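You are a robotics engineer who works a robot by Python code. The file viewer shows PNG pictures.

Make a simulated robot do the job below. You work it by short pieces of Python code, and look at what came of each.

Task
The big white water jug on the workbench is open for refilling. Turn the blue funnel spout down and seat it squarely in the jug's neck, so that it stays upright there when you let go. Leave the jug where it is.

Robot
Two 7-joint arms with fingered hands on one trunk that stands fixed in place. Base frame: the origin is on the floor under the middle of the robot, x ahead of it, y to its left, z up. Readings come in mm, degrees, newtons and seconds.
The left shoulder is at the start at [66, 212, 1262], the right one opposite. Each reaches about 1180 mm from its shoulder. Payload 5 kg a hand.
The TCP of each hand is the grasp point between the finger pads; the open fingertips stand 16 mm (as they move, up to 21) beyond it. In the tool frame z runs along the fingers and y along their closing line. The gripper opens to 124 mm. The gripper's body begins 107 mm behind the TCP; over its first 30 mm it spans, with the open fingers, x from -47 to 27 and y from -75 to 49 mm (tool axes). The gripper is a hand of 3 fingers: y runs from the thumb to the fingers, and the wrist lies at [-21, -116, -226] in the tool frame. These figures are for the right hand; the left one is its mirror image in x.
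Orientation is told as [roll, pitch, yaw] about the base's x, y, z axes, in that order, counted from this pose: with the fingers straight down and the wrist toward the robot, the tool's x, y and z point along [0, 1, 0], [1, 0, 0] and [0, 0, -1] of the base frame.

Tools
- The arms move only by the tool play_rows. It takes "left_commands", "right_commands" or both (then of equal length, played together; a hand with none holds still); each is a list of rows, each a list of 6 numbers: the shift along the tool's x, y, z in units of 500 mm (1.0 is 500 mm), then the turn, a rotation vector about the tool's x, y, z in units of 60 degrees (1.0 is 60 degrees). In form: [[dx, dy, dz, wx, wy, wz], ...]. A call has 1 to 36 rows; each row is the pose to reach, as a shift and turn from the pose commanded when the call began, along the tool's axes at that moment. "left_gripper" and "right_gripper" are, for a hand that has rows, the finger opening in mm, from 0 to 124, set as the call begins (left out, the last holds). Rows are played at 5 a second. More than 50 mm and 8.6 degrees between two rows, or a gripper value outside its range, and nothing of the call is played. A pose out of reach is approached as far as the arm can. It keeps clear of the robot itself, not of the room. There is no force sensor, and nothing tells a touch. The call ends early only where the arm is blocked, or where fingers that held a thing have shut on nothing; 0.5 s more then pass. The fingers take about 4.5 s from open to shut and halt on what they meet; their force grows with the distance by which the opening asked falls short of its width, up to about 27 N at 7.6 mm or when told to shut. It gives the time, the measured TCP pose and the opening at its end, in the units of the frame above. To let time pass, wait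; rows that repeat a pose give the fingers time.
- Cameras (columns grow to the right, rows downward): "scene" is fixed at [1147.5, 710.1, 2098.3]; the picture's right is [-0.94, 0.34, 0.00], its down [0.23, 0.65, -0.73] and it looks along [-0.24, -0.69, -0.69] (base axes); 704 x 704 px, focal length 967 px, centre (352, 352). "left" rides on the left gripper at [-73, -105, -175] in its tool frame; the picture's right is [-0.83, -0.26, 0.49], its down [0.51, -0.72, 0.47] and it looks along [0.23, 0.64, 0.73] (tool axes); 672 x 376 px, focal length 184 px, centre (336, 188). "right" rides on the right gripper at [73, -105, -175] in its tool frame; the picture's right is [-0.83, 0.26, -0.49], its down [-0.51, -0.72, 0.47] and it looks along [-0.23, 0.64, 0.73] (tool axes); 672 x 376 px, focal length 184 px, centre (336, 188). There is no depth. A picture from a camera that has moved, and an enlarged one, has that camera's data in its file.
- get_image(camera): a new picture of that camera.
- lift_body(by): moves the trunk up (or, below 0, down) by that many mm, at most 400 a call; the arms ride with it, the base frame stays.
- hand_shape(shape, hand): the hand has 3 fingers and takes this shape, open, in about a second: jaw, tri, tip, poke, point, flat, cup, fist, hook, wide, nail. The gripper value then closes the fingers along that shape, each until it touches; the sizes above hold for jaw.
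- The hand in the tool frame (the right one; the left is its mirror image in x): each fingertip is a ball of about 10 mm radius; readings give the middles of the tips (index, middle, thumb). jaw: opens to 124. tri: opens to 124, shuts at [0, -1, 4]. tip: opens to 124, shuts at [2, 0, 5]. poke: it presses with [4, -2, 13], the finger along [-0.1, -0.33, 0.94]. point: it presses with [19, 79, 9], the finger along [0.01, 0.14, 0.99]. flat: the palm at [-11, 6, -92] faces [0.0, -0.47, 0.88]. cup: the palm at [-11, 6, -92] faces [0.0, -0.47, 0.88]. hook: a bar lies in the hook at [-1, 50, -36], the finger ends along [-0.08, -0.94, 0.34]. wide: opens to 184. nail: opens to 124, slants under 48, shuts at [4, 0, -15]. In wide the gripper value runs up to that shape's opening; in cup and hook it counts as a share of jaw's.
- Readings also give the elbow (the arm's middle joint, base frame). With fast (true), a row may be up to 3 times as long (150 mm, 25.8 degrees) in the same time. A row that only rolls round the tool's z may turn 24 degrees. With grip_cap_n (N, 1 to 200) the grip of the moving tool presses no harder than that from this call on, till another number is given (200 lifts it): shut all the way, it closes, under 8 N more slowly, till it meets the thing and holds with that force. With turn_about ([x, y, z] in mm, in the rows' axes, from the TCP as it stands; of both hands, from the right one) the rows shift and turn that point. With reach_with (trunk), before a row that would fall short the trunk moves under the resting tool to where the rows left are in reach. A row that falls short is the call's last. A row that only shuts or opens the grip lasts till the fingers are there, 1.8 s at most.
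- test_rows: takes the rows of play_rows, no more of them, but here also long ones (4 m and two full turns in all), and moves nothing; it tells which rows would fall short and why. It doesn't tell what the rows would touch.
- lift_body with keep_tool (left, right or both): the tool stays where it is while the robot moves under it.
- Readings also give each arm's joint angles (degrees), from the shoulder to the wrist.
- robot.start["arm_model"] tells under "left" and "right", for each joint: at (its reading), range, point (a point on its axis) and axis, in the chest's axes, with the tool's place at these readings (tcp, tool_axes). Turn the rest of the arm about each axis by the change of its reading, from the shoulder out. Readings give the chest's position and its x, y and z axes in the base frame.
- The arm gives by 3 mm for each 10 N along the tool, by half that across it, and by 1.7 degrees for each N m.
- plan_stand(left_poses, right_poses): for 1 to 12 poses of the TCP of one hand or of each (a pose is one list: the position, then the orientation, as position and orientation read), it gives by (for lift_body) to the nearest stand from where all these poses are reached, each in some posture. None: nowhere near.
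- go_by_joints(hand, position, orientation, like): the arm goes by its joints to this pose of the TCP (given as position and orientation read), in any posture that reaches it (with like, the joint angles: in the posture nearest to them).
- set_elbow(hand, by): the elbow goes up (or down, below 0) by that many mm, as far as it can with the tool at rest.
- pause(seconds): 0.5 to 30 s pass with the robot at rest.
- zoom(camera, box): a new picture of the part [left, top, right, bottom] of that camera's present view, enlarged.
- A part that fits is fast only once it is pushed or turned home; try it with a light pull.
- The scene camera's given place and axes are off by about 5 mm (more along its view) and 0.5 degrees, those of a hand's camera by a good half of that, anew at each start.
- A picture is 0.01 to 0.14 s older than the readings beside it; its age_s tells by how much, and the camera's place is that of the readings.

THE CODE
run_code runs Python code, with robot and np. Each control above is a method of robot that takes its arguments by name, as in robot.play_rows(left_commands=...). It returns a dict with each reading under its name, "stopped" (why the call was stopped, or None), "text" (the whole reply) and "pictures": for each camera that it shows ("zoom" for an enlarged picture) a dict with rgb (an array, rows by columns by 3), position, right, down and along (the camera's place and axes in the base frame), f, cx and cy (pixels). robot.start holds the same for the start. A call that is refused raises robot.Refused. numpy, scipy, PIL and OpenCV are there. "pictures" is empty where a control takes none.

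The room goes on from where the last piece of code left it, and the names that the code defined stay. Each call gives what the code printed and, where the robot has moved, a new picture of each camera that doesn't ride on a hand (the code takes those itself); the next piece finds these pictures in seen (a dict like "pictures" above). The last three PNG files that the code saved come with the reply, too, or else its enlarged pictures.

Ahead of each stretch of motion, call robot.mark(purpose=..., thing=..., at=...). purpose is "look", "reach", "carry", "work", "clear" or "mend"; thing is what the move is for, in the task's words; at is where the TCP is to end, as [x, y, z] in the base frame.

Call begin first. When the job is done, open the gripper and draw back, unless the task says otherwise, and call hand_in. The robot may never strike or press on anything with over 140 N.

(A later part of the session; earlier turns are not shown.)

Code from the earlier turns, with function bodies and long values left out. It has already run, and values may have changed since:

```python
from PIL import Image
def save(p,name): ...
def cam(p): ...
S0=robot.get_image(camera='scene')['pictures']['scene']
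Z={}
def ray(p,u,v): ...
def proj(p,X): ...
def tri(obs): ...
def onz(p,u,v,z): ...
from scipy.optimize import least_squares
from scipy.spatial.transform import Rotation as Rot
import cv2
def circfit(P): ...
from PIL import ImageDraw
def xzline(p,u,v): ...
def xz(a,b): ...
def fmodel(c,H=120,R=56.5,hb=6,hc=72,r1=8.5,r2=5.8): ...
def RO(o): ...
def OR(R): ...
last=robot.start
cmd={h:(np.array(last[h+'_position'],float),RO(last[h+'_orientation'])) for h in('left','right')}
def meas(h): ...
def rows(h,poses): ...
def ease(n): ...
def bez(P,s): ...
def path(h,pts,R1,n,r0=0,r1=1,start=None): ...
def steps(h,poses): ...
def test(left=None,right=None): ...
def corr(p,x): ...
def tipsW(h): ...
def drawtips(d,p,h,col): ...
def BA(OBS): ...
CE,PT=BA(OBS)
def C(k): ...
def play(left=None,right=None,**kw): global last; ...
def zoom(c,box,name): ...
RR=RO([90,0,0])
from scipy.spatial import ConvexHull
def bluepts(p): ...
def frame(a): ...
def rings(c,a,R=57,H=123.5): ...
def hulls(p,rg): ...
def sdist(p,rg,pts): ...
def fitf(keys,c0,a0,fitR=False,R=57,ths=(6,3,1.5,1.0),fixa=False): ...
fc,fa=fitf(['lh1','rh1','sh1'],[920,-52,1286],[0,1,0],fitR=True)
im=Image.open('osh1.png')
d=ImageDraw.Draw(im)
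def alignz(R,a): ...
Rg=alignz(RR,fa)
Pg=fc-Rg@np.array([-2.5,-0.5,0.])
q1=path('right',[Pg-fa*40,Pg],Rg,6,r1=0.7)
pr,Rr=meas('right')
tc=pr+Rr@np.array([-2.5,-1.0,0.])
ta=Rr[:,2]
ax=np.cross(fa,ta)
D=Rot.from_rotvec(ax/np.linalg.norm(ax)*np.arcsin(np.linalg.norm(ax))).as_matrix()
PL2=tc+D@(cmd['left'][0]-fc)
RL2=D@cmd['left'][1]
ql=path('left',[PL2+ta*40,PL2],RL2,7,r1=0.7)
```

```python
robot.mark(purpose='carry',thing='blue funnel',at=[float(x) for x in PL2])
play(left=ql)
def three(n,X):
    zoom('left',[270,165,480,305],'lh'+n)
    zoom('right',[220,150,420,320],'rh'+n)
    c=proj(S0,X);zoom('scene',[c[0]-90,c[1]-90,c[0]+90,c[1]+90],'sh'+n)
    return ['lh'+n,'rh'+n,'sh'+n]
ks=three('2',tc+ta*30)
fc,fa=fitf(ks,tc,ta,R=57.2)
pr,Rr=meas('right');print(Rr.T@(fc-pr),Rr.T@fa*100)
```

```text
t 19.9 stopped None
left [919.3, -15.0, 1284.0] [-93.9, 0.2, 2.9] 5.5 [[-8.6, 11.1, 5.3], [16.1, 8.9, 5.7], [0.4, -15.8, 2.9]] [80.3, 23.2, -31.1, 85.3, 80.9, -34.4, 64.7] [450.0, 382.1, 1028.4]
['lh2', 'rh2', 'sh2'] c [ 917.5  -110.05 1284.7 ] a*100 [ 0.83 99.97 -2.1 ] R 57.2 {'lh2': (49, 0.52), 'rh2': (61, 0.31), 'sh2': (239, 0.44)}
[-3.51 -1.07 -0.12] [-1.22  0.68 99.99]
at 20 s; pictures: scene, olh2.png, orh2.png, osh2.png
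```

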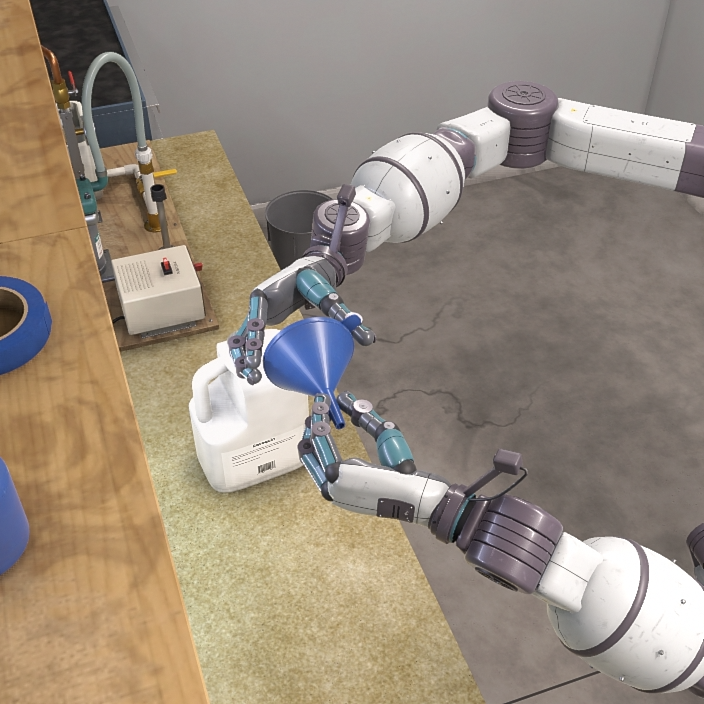

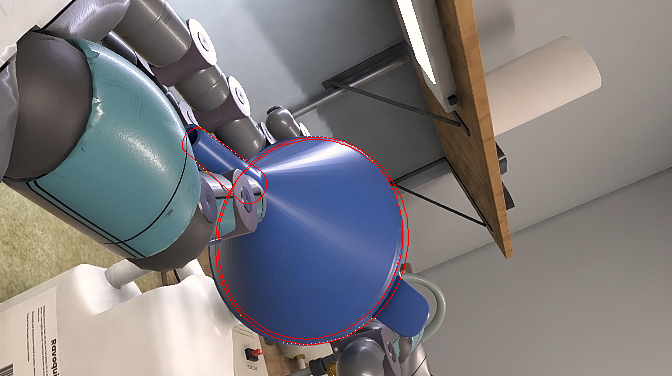

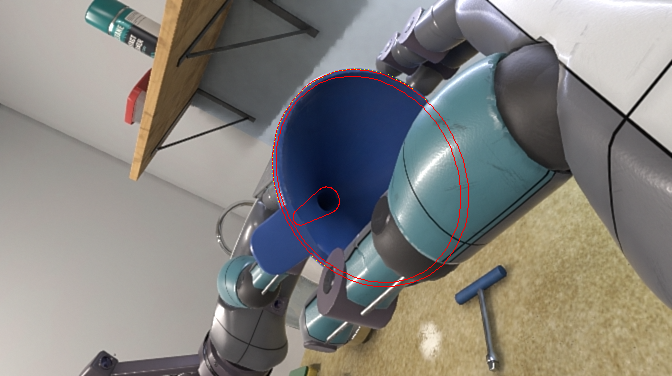

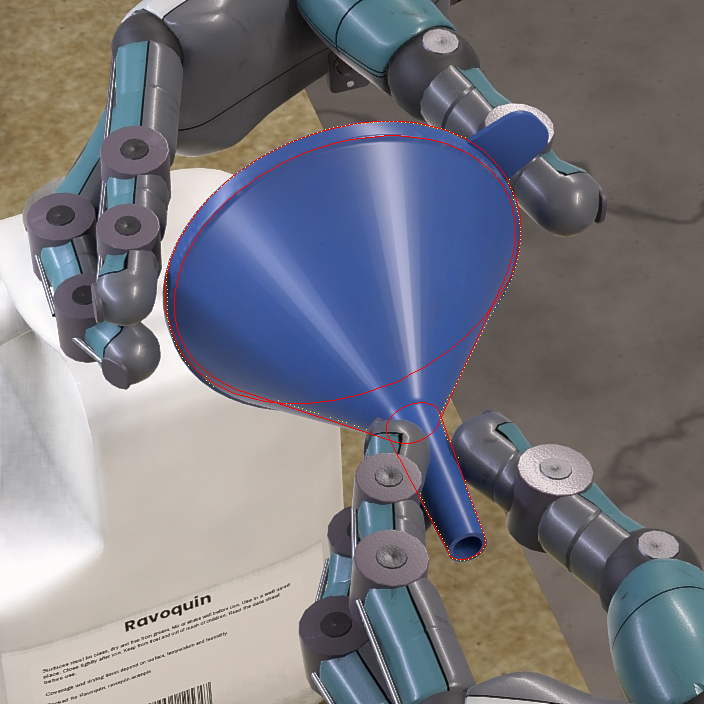

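```python
robot.mark(purpose='reach',thing='blue funnel',at=[float(x) for x in cmd['right'][0]])
play(right=[cmd['right']]*5,right_gripper=0,grip_cap_n=10)
ks=three('3',tc+ta*30)
fc,fa=fitf(ks,tc,ta,R=57.2)
pr,Rr=meas('right');print(Rr.T@(fc-pr),Rr.T@fa*100)
for X in tipsW('right'):
    h=(X-fc)@fa;print(round(h,1),round(np.linalg.norm(X-fc-h*fa),1))
```

```text
t 22.3 stopped None
right [918.5, -110.1, 1288.3] [89.5, 0.5, 0.0] 111.3 [[8.9, 63.2, 5.8], [-16.8, 64.3, 5.3], [0.0, -64.9, 4.5]] [-65.5, 131.8, 92.2, 81.1, -7.0, 20.3, -173.4] [411.2, -544.7, 1257.9]
['lh3', 'rh3', 'sh3'] c [ 917.31 -109.25 1284.45] a*100 [ 0.99 99.99 -0.47] R 57.2 {'lh3': (68, 0.48), 'rh3': (56, 0.45), 'sh3': (222, 0.4)}
[-3.86 -1.16  0.89] [ 0.41  0.99 99.99]
5.6 65.6
5.0 66.7
3.0 63.9
at 22 s; pictures: scene, olh3.png, orh3.png, osh3.png
```

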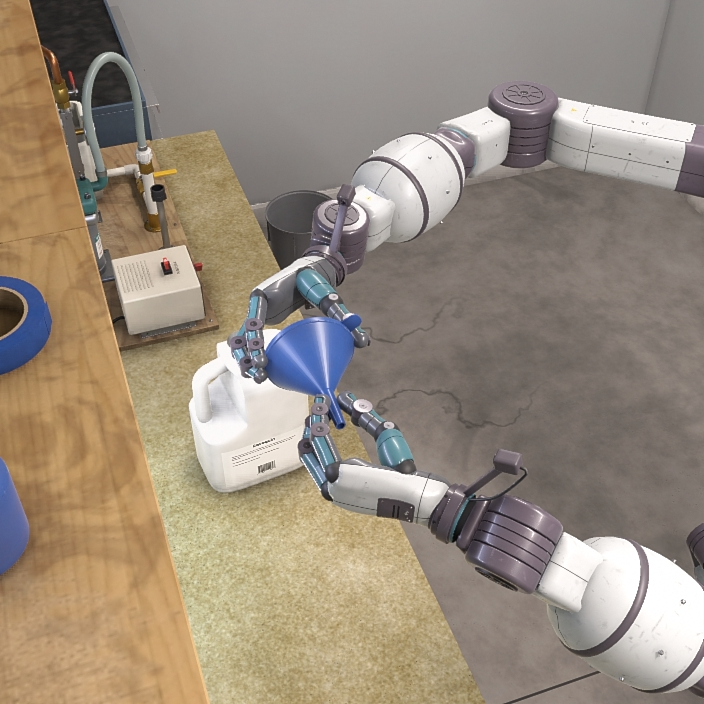

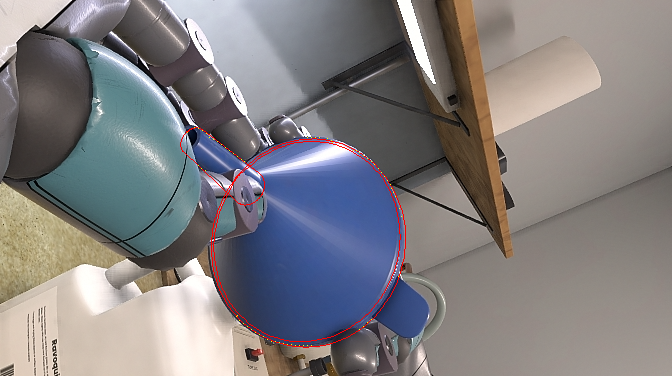

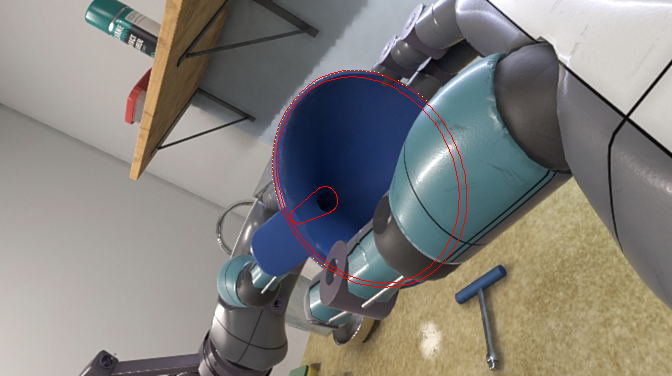

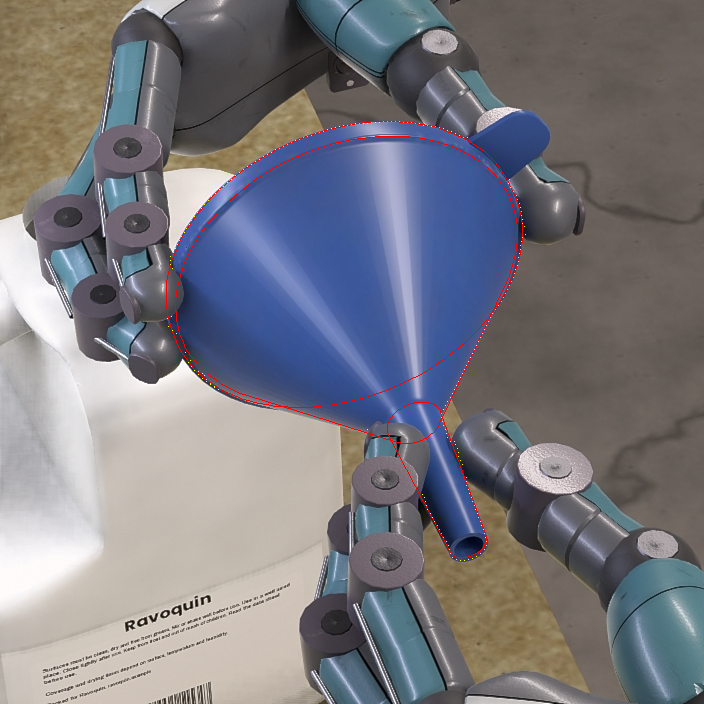

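```python
robot.mark(purpose='clear',thing='blue funnel',at=[890,110,1230])
ql=[cmd['left']]*4+path('left',[PL2+[0,80,0],PL2+[0,110,0],[890,110,1230]],None,8)
print(steps('left',ql))
play(left=ql,left_gripper=50)
print(last['right_grip_width'],last['right_fingertips'])
ks=three('4',tc+ta*30)
fc,fa=fitf(ks,tc,ta,R=57.2)
pr,Rr=meas('right');ct=Rr.T@(fc-pr);at=Rr.T@fa;print(ct,at*100)
for X in tipsW('right'):
    h=(X-fc)@fa;print(round(h,1),round(np.linalg.norm(X-fc-h*fa),1))
```

```text
(np.float64(28.775951020051824), np.float64(1.3394473682028603e-14))
t 26.6 stopped None
left [889.1, 108.6, 1229.3] [-94.0, 0.3, 3.0] 50.6 [[-8.1, 34.0, 5.4], [15.7, 34.2, 5.5], [0.4, -35.7, 4.3]] [70.5, 31.3, -22.7, 88.9, 94.9, -38.1, 51.2] [384.1, 452.3, 995.5]
111.7 [[8.1, 61.8, 5.3], [-16.2, 62.9, 5.3], [-0.1, -64.0, 4.2]]
['lh4', 'rh4', 'sh4'] c [ 916.23 -110.01 1283.01] a*100 [ 1.45 99.97 -1.96] R 57.2 {'lh4': (21, 0.72), 'rh4': (42, 0.49), 'sh4': (228, 0.33)}
[-4.31 -0.73 -1.27] [-1.08  1.3  99.99]
7.2 63.7
7.5 64.6
4.6 63.5
at 27 s; pictures: scene, olh4.png, orh4.png, osh4.png
```

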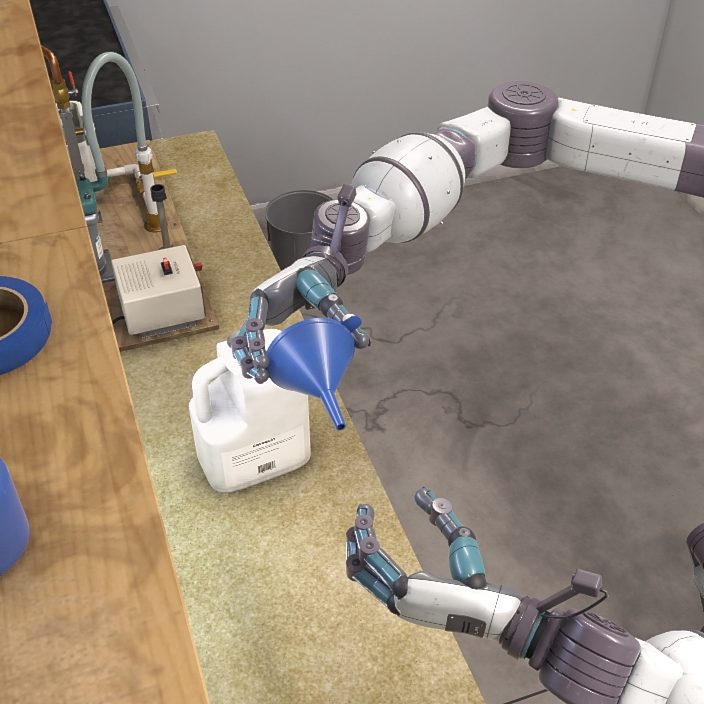

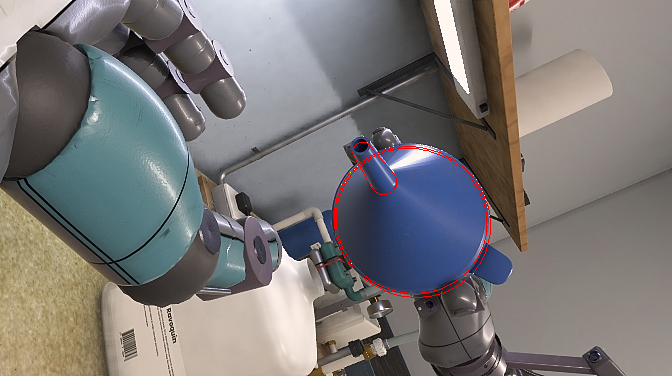

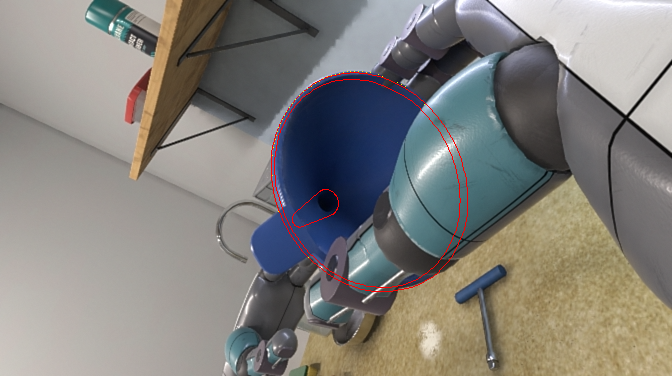

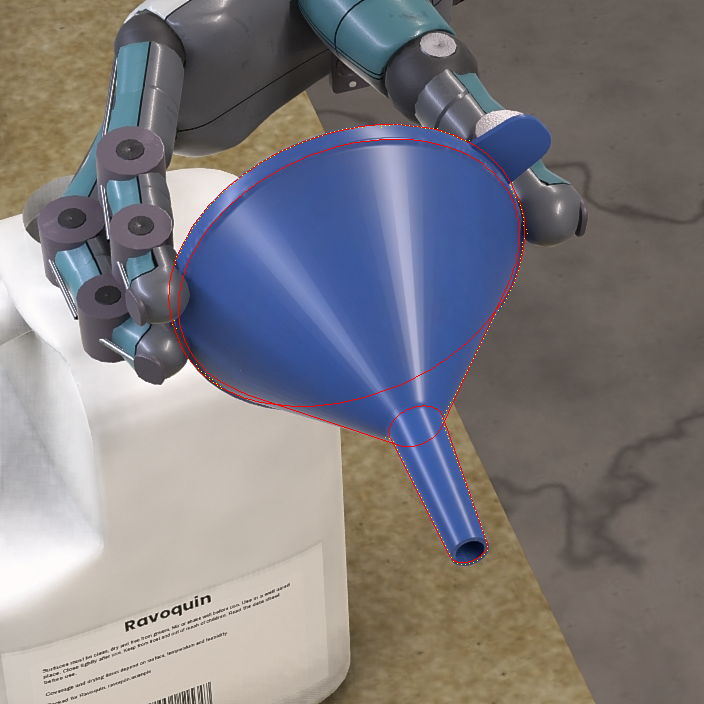

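```python
N=PT['neck'].copy()
def rotab(a,b):
    ax=np.cross(a,b);return Rot.from_rotvec(ax/np.linalg.norm(ax)*np.arcsin(np.linalg.norm(ax))).as_matrix()
DN=np.array([0,0,-1.])
Rs=RO([0,0,-10]);Rs=rotab(Rs@at,DN)@Rs
Pa=N+[0,0,123.5+24]-Rs@ct;print(Pa,OR(Rs))
q2=path('right',[[930,-170,1345],Pa+[0,0,60],Pa],Rs,22,r1=0.9)
print(steps('right',q2),np.array([p+R@(ct+123.5*at) for p,R in q2])[::3])
t=robot.test_rows(right_commands=rows('right',q2+[(Pa-[0,0,z],Rs) for z in(50,97)]))['text'];print(t)
if t.startswith('every row'):
    robot.mark(purpose='carry',thing='blue funnel',at=[float(x) for x in Pa-[0,0,93]])
    play(right=q2)
    def views(n,X,w=80):
        for h in('left','right'):
            p=robot.get_image(camera=h)['pictures'][h];c=proj(p,X);s=100*p['f']/((X-p['position'])@p['along']);s=max(s,32)
            zoom(h,[c[0]-s*1.78,c[1]-s,c[0]+s*1.78,c[1]+s],h[0]+'n'+n)
        c=proj(S0,X);zoom('scene',[c[0]-w,c[1]-w,c[0]+w,c[1]+w],'sn'+n)
        return ['ln'+n,'rn'+n,'sn'+n]
    ks=views('5',N+[0,0,70])
    pr,Rr=meas('right')
    fc,fa=fitf(ks,pr+Rr@ct,Rr@at,R=57.2);print(Rr.T@(fc-pr),Rr.T@fa*100)
```

```text
[ 965.82 -290.15 1304.75] [  0.62   0.74 -10.  ]
(np.float64(17.742993162539218), np.float64(7.099012911898734)) [[ 919.15   11.23 1282.03]
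 [ 923.44   -5.39 1276.82]
 [ 933.06  -50.17 1264.48]
 [ 945.93 -124.38 1246.52]
 [ 957.19 -207.02 1226.76]
 [ 963.   -267.74 1207.21]
 [ 964.23 -292.8  1190.11]
 [ 964.37 -294.28 1182.48]]
every row is in reach
right fingertips at the last pose, as now bent (base frame): [[1028.0, -292.0, 1201.0], [1025.0, -316.0, 1201.0], [902.0, -278.0, 1204.0]]
t 31.8 stopped None
right [965.6, -289.2, 1304.1] [0.7, 0.9, -9.8] 111.7 [[8.1, 61.8, 5.3], [-16.2, 62.9, 5.3], [-0.1, -64.0, 4.2]] [-38.6, 146.5, 74.6, 59.9, -91.5, 70.5, -143.1] [448.7, -445.9, 1438.7]
['ln5', 'rn5', 'sn5'] c [ 965.26 -294.91 1303.7 ] a*100 [  0.02   1.78 -99.98] R 57.2 {'ln5': (152, 0.38), 'rn5': (84, 0.4), 'sn5': (206, 0.4)}
[-5.69  0.64  0.32] [ 0.53  1.28 99.99]
at 32 s; pictures: scene, oln5.png, orn5.png, osn5.png
```

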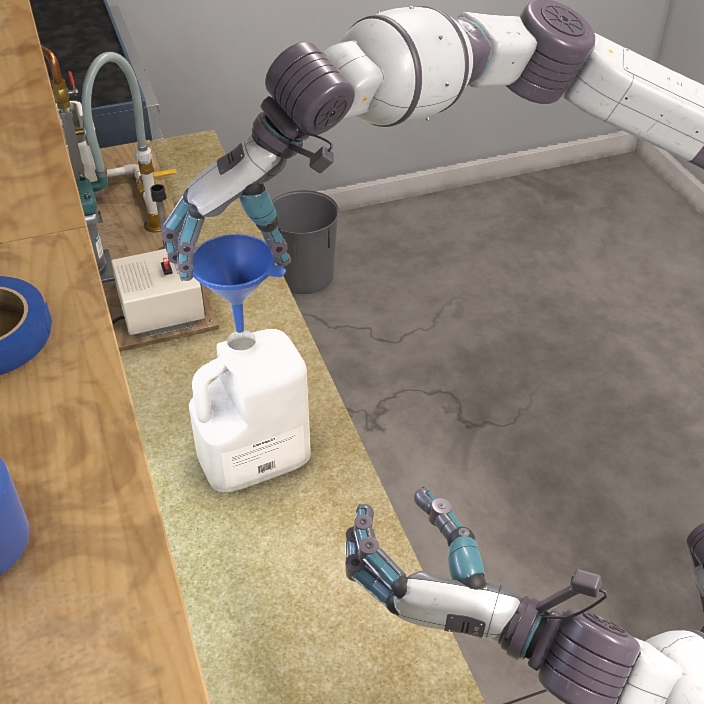

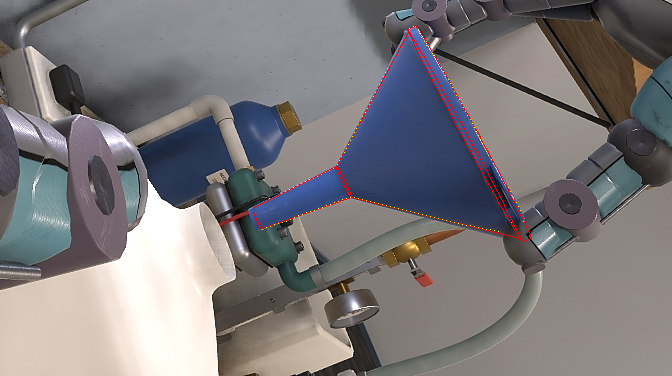

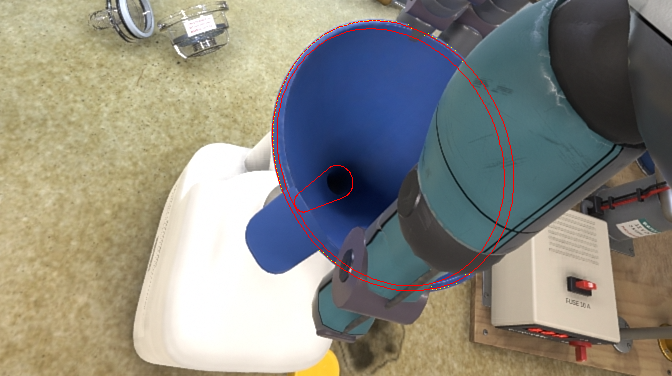

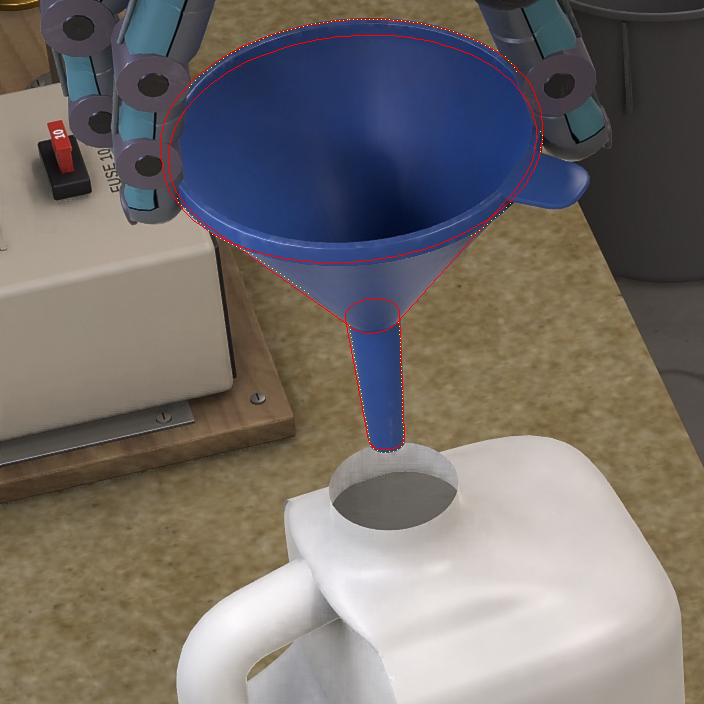

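```python
def neckov(k,N,r=20.9,f=None):
    th=np.linspace(0,2*np.pi,40);im=Image.fromarray(Z[k]['rgb']);d=ImageDraw.Draw(im)
    for q in proj(C(k),N+np.c_[r*np.cos(th),r*np.sin(th),0*th]):d.ellipse([q[0]-1,q[1]-1,q[0]+1,q[1]+1],fill='lime')
    if f:
        for Q,h in hulls(C(k),rings(f[0],f[1],57.2)): d.polygon([tuple(q) for q in Q[h.vertices]],outline='red')
    im.save('n'+k+'.png')
Lc=robot.get_image(camera='left')['pictures']['left'];c=proj(Lc,N+[0,0,10])
bl=[c[0]-28,c[1]-16,c[0]+28,c[1]+16]
zoom('left',bl,'lk5');zoom('scene',[210,305,270,365],'sk5')
neckov('lk5',N,f=(fc,fa));neckov('sk5',N,f=(fc,fa));neckov('rn5',N)
print(fc+fa*123.5,fc+fa*54.5,N)
```

```text
[ 965.28 -292.72 1180.22] [ 965.27 -293.94 1249.21] [ 964.37 -294.28 1158.48]
at 32 s; pictures: nlk5.png, nsk5.png, nrn5.png
```

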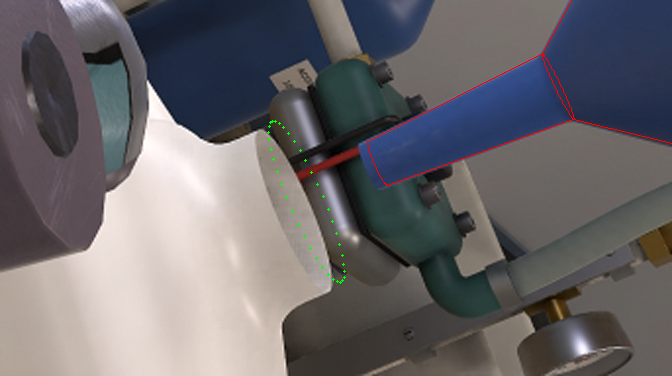

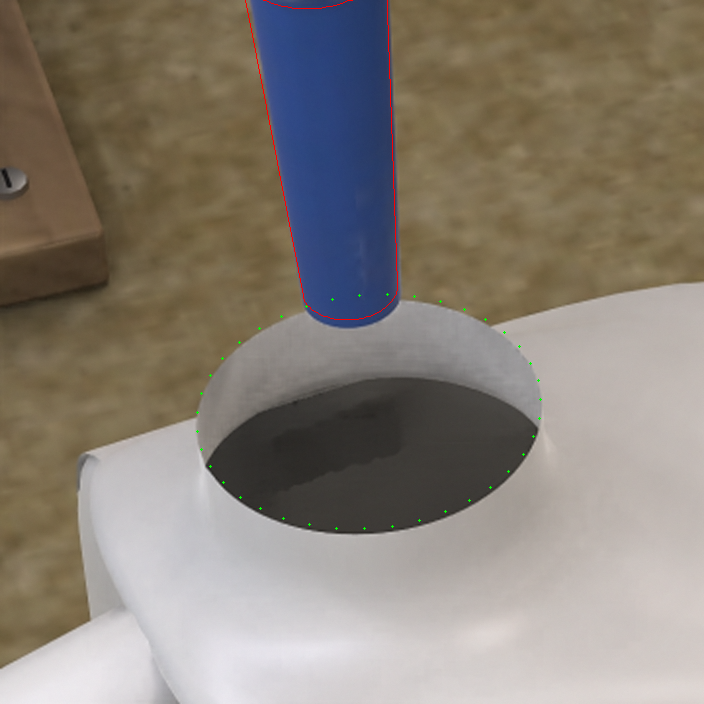

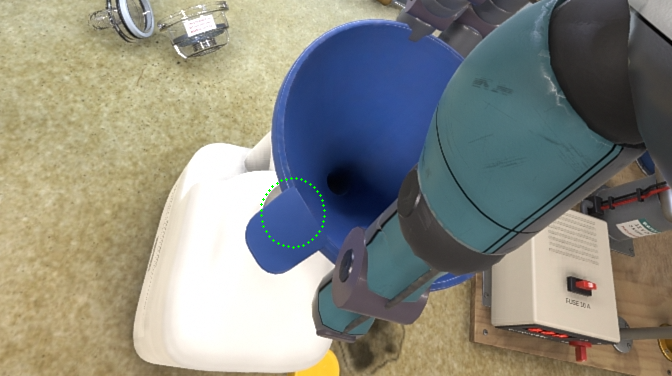

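```python
n2=tri([(C('lk5'),294,211),(C('sk5'),369,416)]);t2=tri([(C('lk5'),372,165),(C('sk5'),351.5,296)]);print(n2,t2,t2[0]-n2[0])
f2=fitf(['ln5','sn5'],fc,fa,R=57.2);print(f2[0]+f2[1]*123.5)
Rc=robot.get_image(camera='right')['pictures']['right'];c=proj(Rc,N)
zoom('right',[c[0]-35,c[1]-20,c[0]+35,c[1]+20],'rk5');neckov('rk5',n2[0])
neckov('lk5',n2[0],f=f2);neckov('sn5',n2[0],f=f2)
```

```text
(array([ 963.99, -297.93, 1153.71]), array([0.44, 0.44])) (array([ 965.31, -292.76, 1178.67]), array([0.21, 0.21])) [ 1.31  5.17 24.96]
['ln5', 'sn5'] c [ 964.99 -293.89 1304.  ] a*100 [  0.24   1.07 -99.99] R 57.2 {'ln5': (154, 0.39), 'sn5': (207, 0.36)}
[ 965.28 -292.57 1180.5 ]
at 32 s; pictures: nrk5.png, nlk5.png, nsn5.png
```

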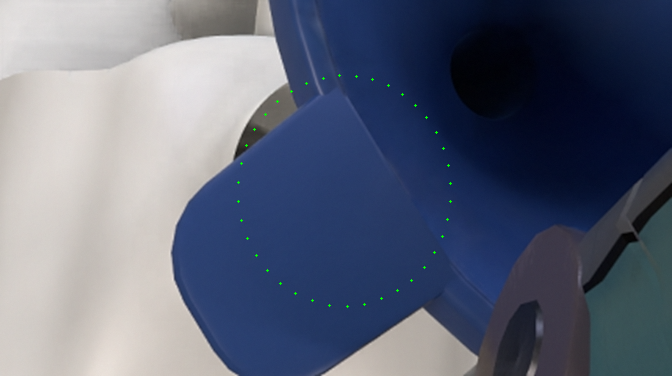

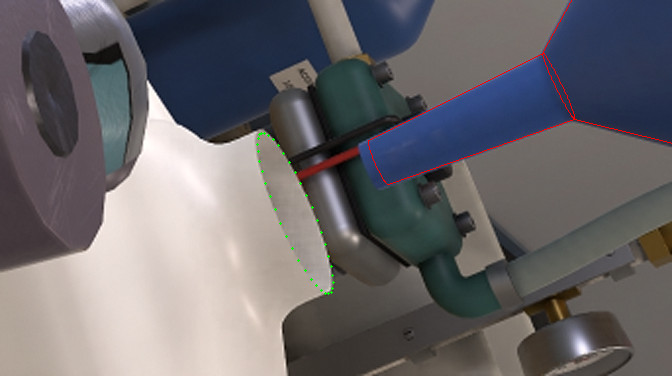

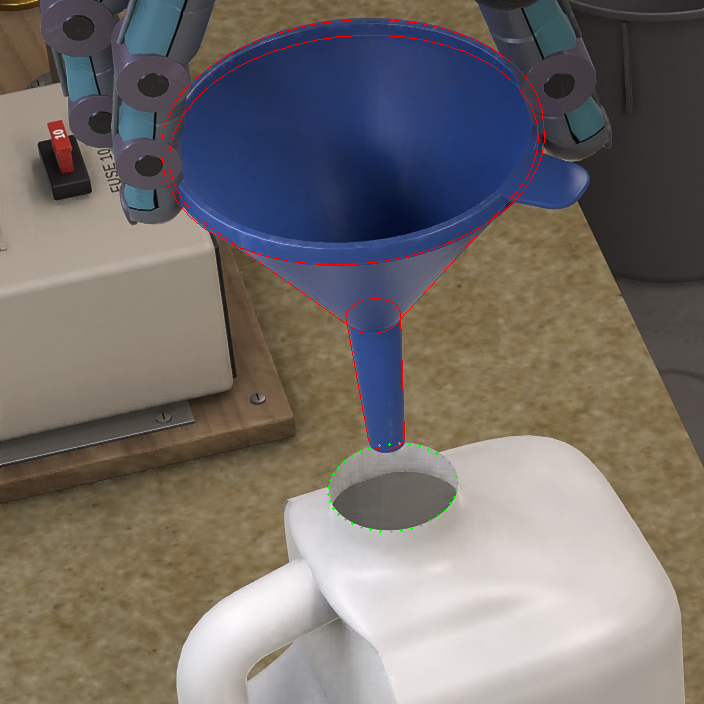

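```python
N2=n2[0]+[0,0.4,0]
a_=(fa+f2[1]);a_/=np.linalg.norm(a_);seat=f2[0]+f2[1]*54.7
D=rotab(a_,DN);Rs2=D@cmd['right'][1];Ps=N2+D@(cmd['right'][0]-seat);print(Ps,OR(Rs2))
q=path('right',[Ps+[0,0,75],Ps+[0,0,40],Ps+[0,0,6]],Rs2,9,r1=0.6)
t=robot.test_rows(right_commands=rows('right',q+[(Ps,Rs2),(Ps+[0,0,40],Rs2)]))['text'];print(t)
if t.startswith('every row'):
    robot.mark(purpose='carry',thing='blue funnel',at=[float(x) for x in Ps])
    play(right=q)
    ks=views('6',N2+[0,0,30],60)
    pr,Rr=meas('right')
    f3=fitf(['ln6','sn6'],pr+Rr@ct,DN,R=57.2);print(f3[0]+f3[1]*54.7-n2[0])
    f3=fitf(['ln6','sn6'],pr+Rr@ct,DN,R=57.2,fixa=True);print(f3[0]+f3[1]*54.7-n2[0])
    zoom('left',bl,'lk6');neckov('ln6',n2[0],f=f3);neckov('sn6',n2[0],f=f3)
```

```text
[ 964.77 -293.58 1209.11] [ -0.2    0.67 -10.01]
every row is in reach
right fingertips at the last pose, as now bent (base frame): [[1027.0, -296.0, 1242.0], [1024.0, -320.0, 1243.0], [901.0, -282.0, 1246.0]]
t 34.1 stopped None
right [961.6, -291.5, 1215.7] [-0.4, 0.9, -10.1] 106.6 [[8.1, 56.1, 6.0], [-15.7, 61.3, 5.3], [0.8, -64.8, 4.5]] [-41.8, 143.7, 71.1, 66.7, -95.1, 65.2, -137.6] [446.7, -467.3, 1409.5]
['ln6', 'sn6'] c [ 959.04 -299.82 1213.53] a*100 [  6.57   4.99 -99.66] R 57.2 {'ln6': (18, 0.45), 'sn6': (12, 0.38)}
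[-1.36  0.84  5.31]
['ln6', 'sn6'] c [ 960.64 -297.81 1214.4 ] a*100 [   0.    0. -100.] R 57.2 {'ln6': (7, 0.51), 'sn6': (16, 0.67)}
[-3.35  0.12  5.99]
at 34 s; pictures: scene, lk6.png, nln6.png, nsn6.png
```

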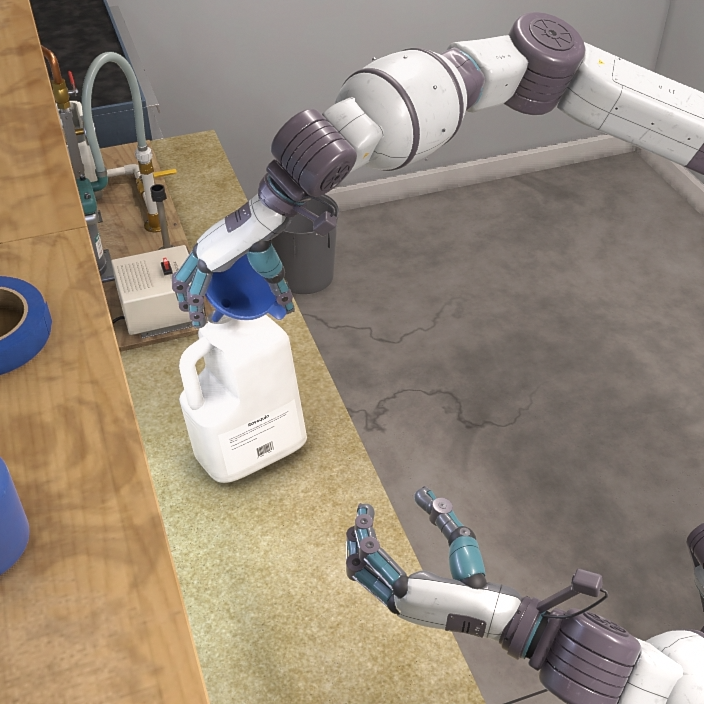

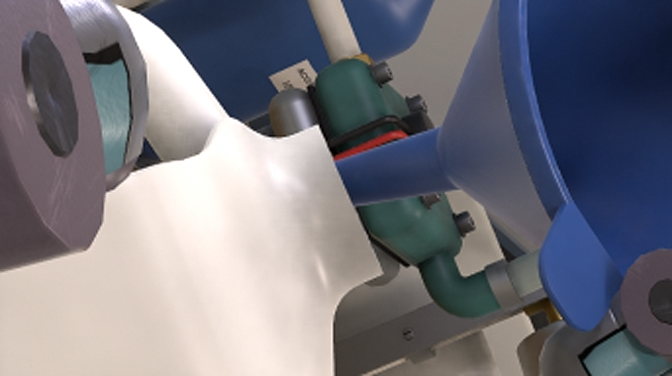

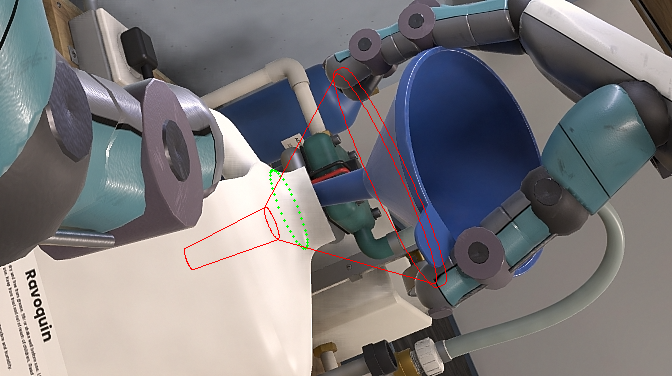

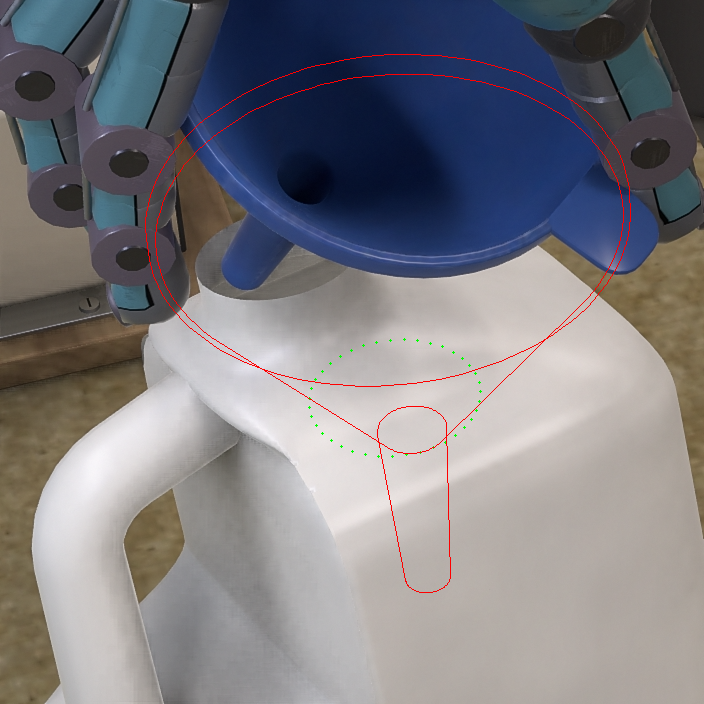

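```python
print(robot.get_image(camera='scene')['text'])
zoom('scene',[190,275,270,355],'sm7')
zoom('left',[290,190,480,310],'lm7')
zoom('right',[210,130,450,310],'rm7')
```

```text
taken
at 34 s; pictures: sm7.png, lm7.png, rm7.png
```

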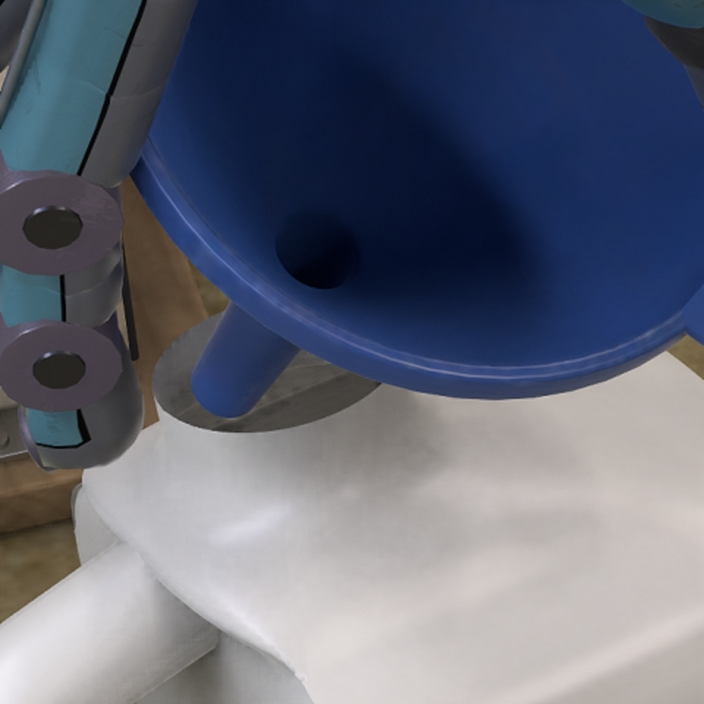

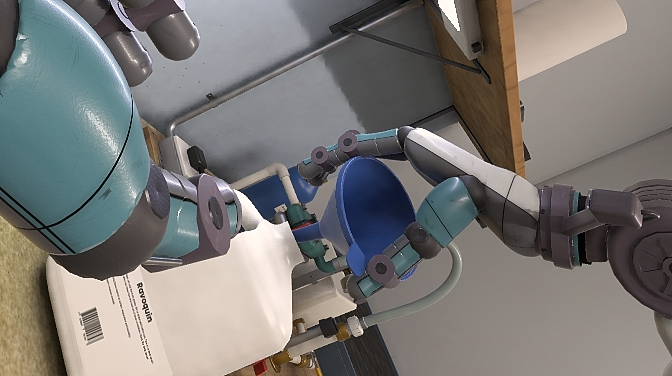

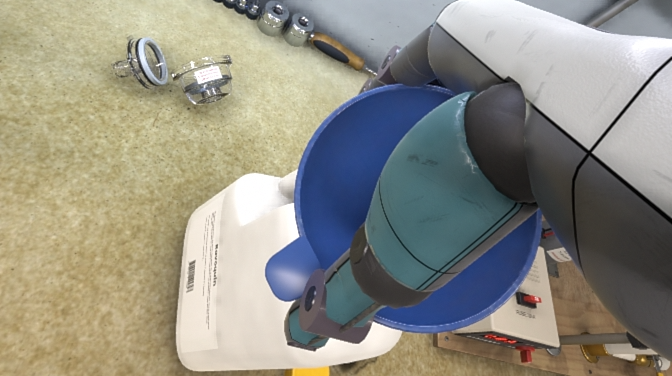

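```python
J=tri([(C('sm7'),317,247),(C('lk6'),446,158)]);print('junction',J)
nk=tri([(C('sm7'),276,366),(C('lk6'),351,200)]);print('neck',nk)
o,d=ray(C('sm7'),222,392)
ts=np.arange(1300,1600,.2);e=np.abs(np.linalg.norm(o+np.outer(ts,d)-J[0],axis=1)-52);ii=[i for i in range(1,len(e)-1) if e[i]<e[i-1] and e[i]<e[i+1]];print([o+ts[i]*d for i in ii])
T=o+ts[ii[-1]]*d;a=(T-J[0])/52
def rings(c,a,R=57,H=125):
    a,u,v=frame(a);th=np.linspace(0,2*np.pi,120,endpoint=False);cir=np.outer(np.cos(th),u)+np.outer(np.sin(th),v)
    return [c+a*h+r*cir for r,h in[(R,0.3),(R,4.7),(R-1.8,5),(8.5,72.5),(5.7,H)]]
f7=fitf(['ln6','sm7','rm7'],J[0]-72.5*a,a,R=57.2,ths=(10,6,3,1.5,1))
print('tip',f7[0]+125*f7[1])
pr,Rr=meas('right');print(Rr.T@(f7[0]-pr),Rr.T@f7[1])
```

```text
junction (array([ 973.51, -340.84, 1190.78]), array([1.86, 1.86]))
neck (array([ 979.17, -354.24, 1157.22]), array([0., 0.]))
[array([ 997.26, -296.8 , 1205.19]), array([ 987.31, -363.42, 1146.1 ])]
['ln6', 'sm7', 'rm7'] c [ 954.22 -304.21 1257.69] a*100 [ 26.38 -44.49 -85.58] R 57.2 {'ln6': (55, 0.52), 'sm7': (189, 0.36), 'rm7': (106, 0.38)}
tip [ 987.2  -359.83 1150.72]
[-14.1   -5.69 -41.81] [-0.39  0.35  0.85]
at 34 s; pictures: oln6.png, osm7.png, orm7.png
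```

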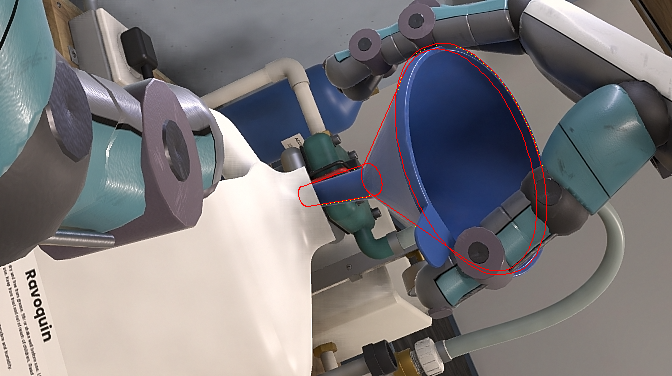

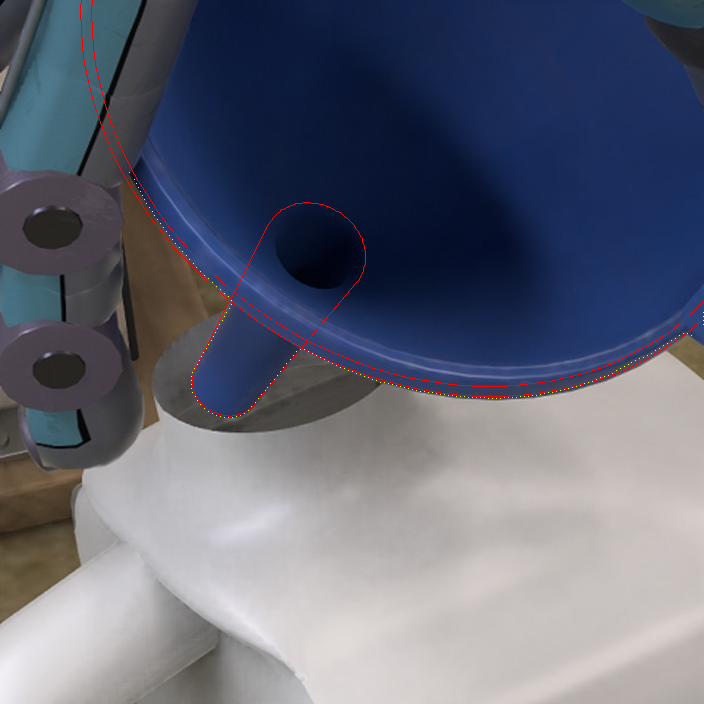

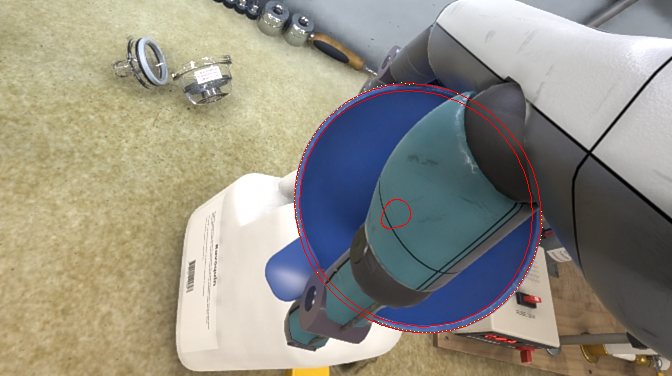

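```python
zoom('scene',[160,315,345,500],'sj7')
zoom('left',[280,235,430,330],'lj7')
zoom('right',[235,200,385,345],'rj7')
```

```text
at 34 s; pictures: sj7.png, lj7.png, rj7.png
```

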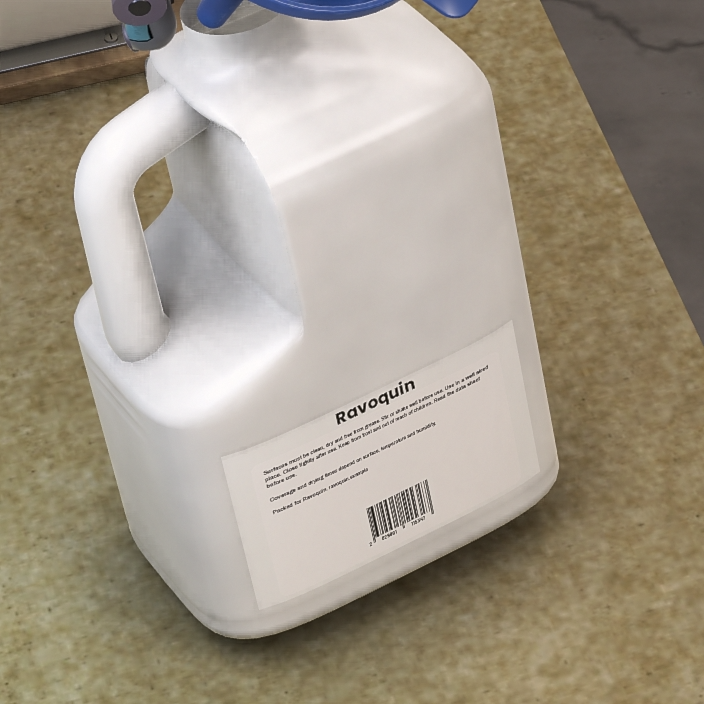

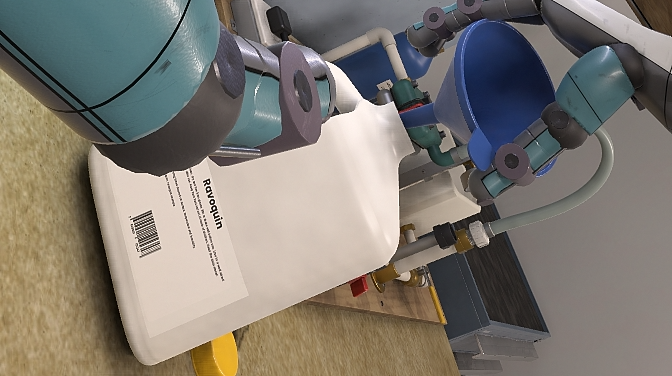

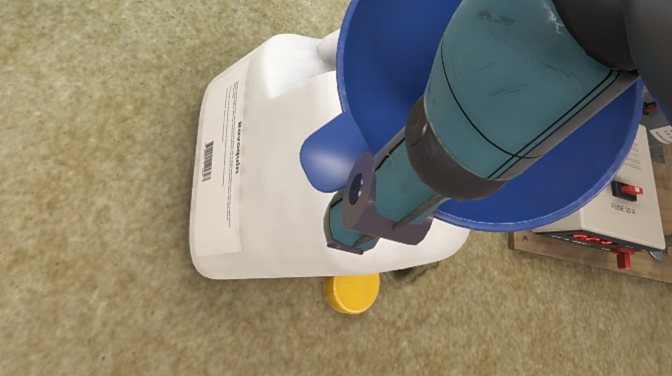

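```python
JP=[(PT['bc1'],[('sj7',366,508),('lj7',150,210)]),(PT['bc2'],[('sj7',429,479),('lj7',161,249)]),(PT['lab'],[('sj7',512,320),('lj7',248,295)]),(PT['lab2'],[('sj7',221,457)]),(n2[0],[('sm7',276,366),('lk6',351,200)])]
def fj(x):
    R=Rot.from_rotvec(x[3:],degrees=True).as_matrix();r=[]
    for X,ob in JP:
        Y=R@(X-[964,-296,903])+[964,-296,903]+x[:3]
        for k,u,v in ob:
            p=C(k);r+=list((proj(p,Y)-[u,v])/p['f']*((Y-p['position'])@p['along']))
    return r
s=least_squares(fj,np.zeros(6));print(s.x,s.fun)
RJ=Rot.from_rotvec(s.x[3:],degrees=True).as_matrix()
TJ=lambda X:RJ@(np.array(X)-[964,-296,903])+[964,-296,903]+s.x[:3]
for X in([885,-345,903],[1030,-335,903],[885,-255,903],[1030,-245,903]):print(X,TJ(X)-X)
tip7=f7[0]+125*f7[1]
print('tip in jug frame',RJ.T@(tip7-nk[0]),RJ.T@f7[1])
print(last['text'])
zoom('scene',[203,303,239,333],'sk7')
c=proj(Lc,nk[0]);zoom('left',[c[0]-16,c[1]-9,c[0]+16,c[1]+9],'lk7')
zoom('scene',[165,215,305,355],'sg7')
```

```text
[ -0.05 -18.5    3.     8.75   2.61   7.51] [ 0.28 -0.48  3.   -0.96 -0.85 -0.17  0.99 -0.46  0.93 -0.56  2.49 -1.81 -0.05  1.33  1.72  3.16 -3.36  2.52]
[885, -345, 903] [  6.92 -28.07  -1.8 ]
[1030, -335, 903] [ 4.26 -8.9  -5.35]
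[885, -255, 903] [ -4.48 -29.89  12.12]
[1030, -245, 903] [ -7.14 -10.71   8.56]
tip in jug frame [ 7.44 -7.5  -5.15] [ 0.23 -0.6  -0.76]
clock: 34.1
left_position: [887.3, 109.1, 1231.0]
left_orientation: [-94.0, 0.2, 2.9]
left_grip_width: 50.6
left_shape: jaw
left_fingertips: [[-8.1, 34.0, 5.4], [15.7, 34.2, 5.5], [0.4, -35.7, 4.3]]
left_joint angles: [70.6, 31.3, -22.7, 88.9, 95.0, -38.3, 51.2]
left_elbow: [387.9, 447.4, 992.7]
right_position: [961.6, -291.5, 1215.7]
right_orientation: [-0.4, 0.9, -10.1]
right_grip_width: 106.6
right_shape: jaw
right_fingertips: [[8.1, 56.1, 6.0], [-15.7, 61.3, 5.3], [0.8, -64.8, 4.5]]
right_joint angles: [-41.8, 143.7, 71.1, 66.7, -95.1, 65.2, -137.6]
right_elbow: [446.7, -467.3, 1409.5]
right joints allow a turn about the tool's z of: [20.0, -20.0]
trunk travel left (down, up): [-455.0, 109.0]
chest position: [47.2, 0.8, 1270.9]
chest axes: [[0.9051, -0.0001, -0.4252], [0.0, 1.0, -0.0003], [0.4252, 0.0003, 0.9051]]
at 34 s; pictures: sk7.png, lk7.png, sg7.png
```

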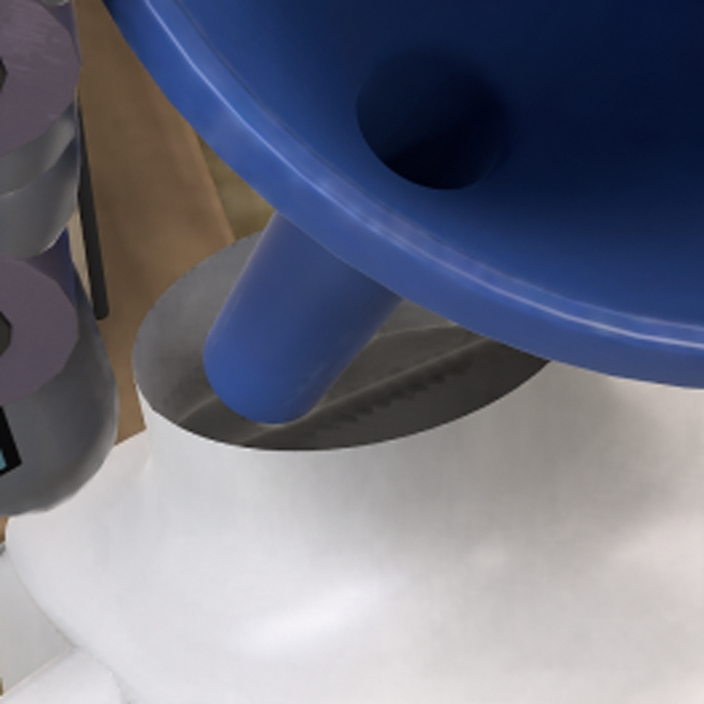

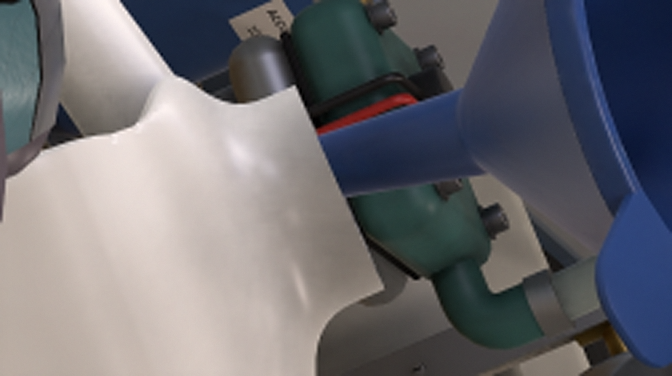

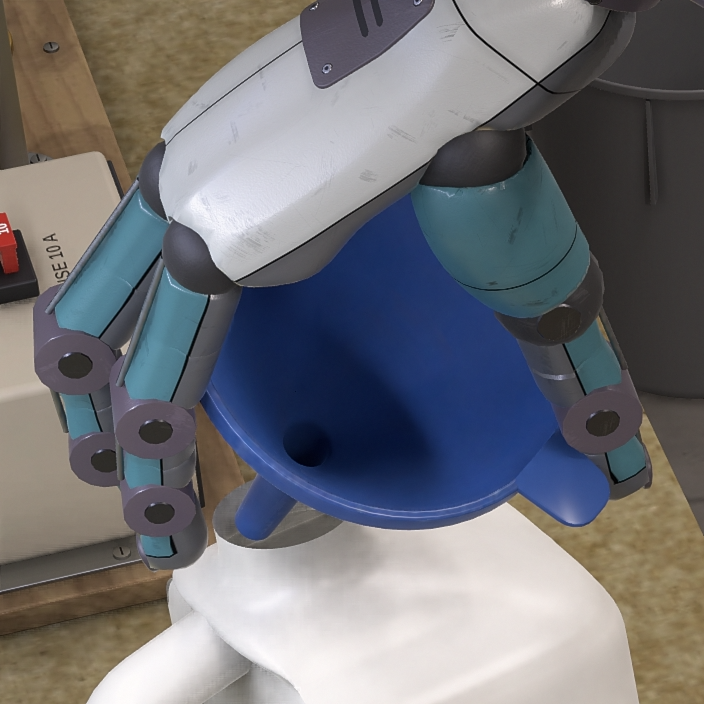

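```python
def pivot_path(h,P0,P1,D,n,p_end=1,r0=0):
    p0,R0_=cmd[h];rv=Rot.from_matrix(D).as_rotvec();out=[]
    for t in np.arange(1,n+1)/n:
        s=0.5-0.5*np.cos(np.pi*min(t/p_end,1));r=0.5-0.5*np.cos(np.pi*np.clip((t-r0)/(1-r0),0,1))
        Dr=Rot.from_rotvec(rv*r).as_matrix();out.append((P0+(P1-P0)*s+Dr@(p0-P0),Dr@R0_))
    return out
off=cmd['right'][0]-meas('right')[0]
for yaw in(0,-10,10):
    D=Rot.from_euler('z',yaw,degrees=True).as_matrix()@rotab(f7[1],DN)
    q=pivot_path('right',tip7+off,np.array([966,-312,1150.5])+off*0.5,D,20,p_end=0.8,r0=0.2)
    print(yaw,q[-1][0],OR(q[-1][1]),steps('right',q))
    test(right=q+[(q[-1][0]-[0,0,z],q[-1][1]) for z in(35,70)]+[(q[-1][0]-[0,0,70]-q[-1][1][:,2]*110,q[-1][1])])
```

```text
0 [ 964.41 -282.53 1242.97] [24.53 20.31 -5.37] (np.float64(3.811447722434269), np.float64(3.0383672671569375))
right hand would fall short: row 17, 18, 19, 20, 21, 23 (row 17: joint 2 at its end (1 is at the shoulder); short by 5.0 mm and 3.0 degrees; no clear posture reaches the last pose from here; it does with the tool turned by [15.0, -21.0, -16.0] degrees about the base axes; with reach_with the robot looks for a place from which the rows are in reach)
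right fingertips at the last pose, as now bent (base frame): [[1048.0, -326.0, 1245.0], [1045.0, -348.0, 1235.0], [934.0, -322.0, 1286.0]]
-10 [ 969.75 -282.44 1242.97] [ 24.53  20.31 -15.37] (np.float64(3.803240443345994), np.float64(3.1874157397687806))
right hand would fall short: row 23 (row 23: joint 2 at its end (1 is at the shoulder); short by 64.0 mm and 0.0 degrees; another posture of the arm reaches the last pose; with reach_with the robot looks for a place from which the rows are in reach)
right fingertips at the last pose, as now bent (base frame): [[1044.0, -339.0, 1245.0], [1038.0, -361.0, 1235.0], [932.0, -316.0, 1286.0]]
10 [ 959.16 -283.55 1242.97] [24.53 20.31  4.63] (np.float64(3.8540245031493345), np.float64(3.1874157397687823))
right hand would fall short: row 15, 16, 17, 18, 19, 20, 21, 22, 23 (row 15: joint 2 at its end (1 is at the shoulder); short by 3.0 mm and 2.0 degrees; no clear posture reaches the last pose from here; it does with the tool turned by [-2.0, -28.0, -12.0] degrees about the base axes; with reach_with the robot looks for a place from which the rows are in reach)
right fingertips at the last pose, as now bent (base frame): [[1049.0, -311.0, 1245.0], [1050.0, -334.0, 1235.0], [936.0, -328.0, 1286.0]]
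at 34 s; pictures: scene
```

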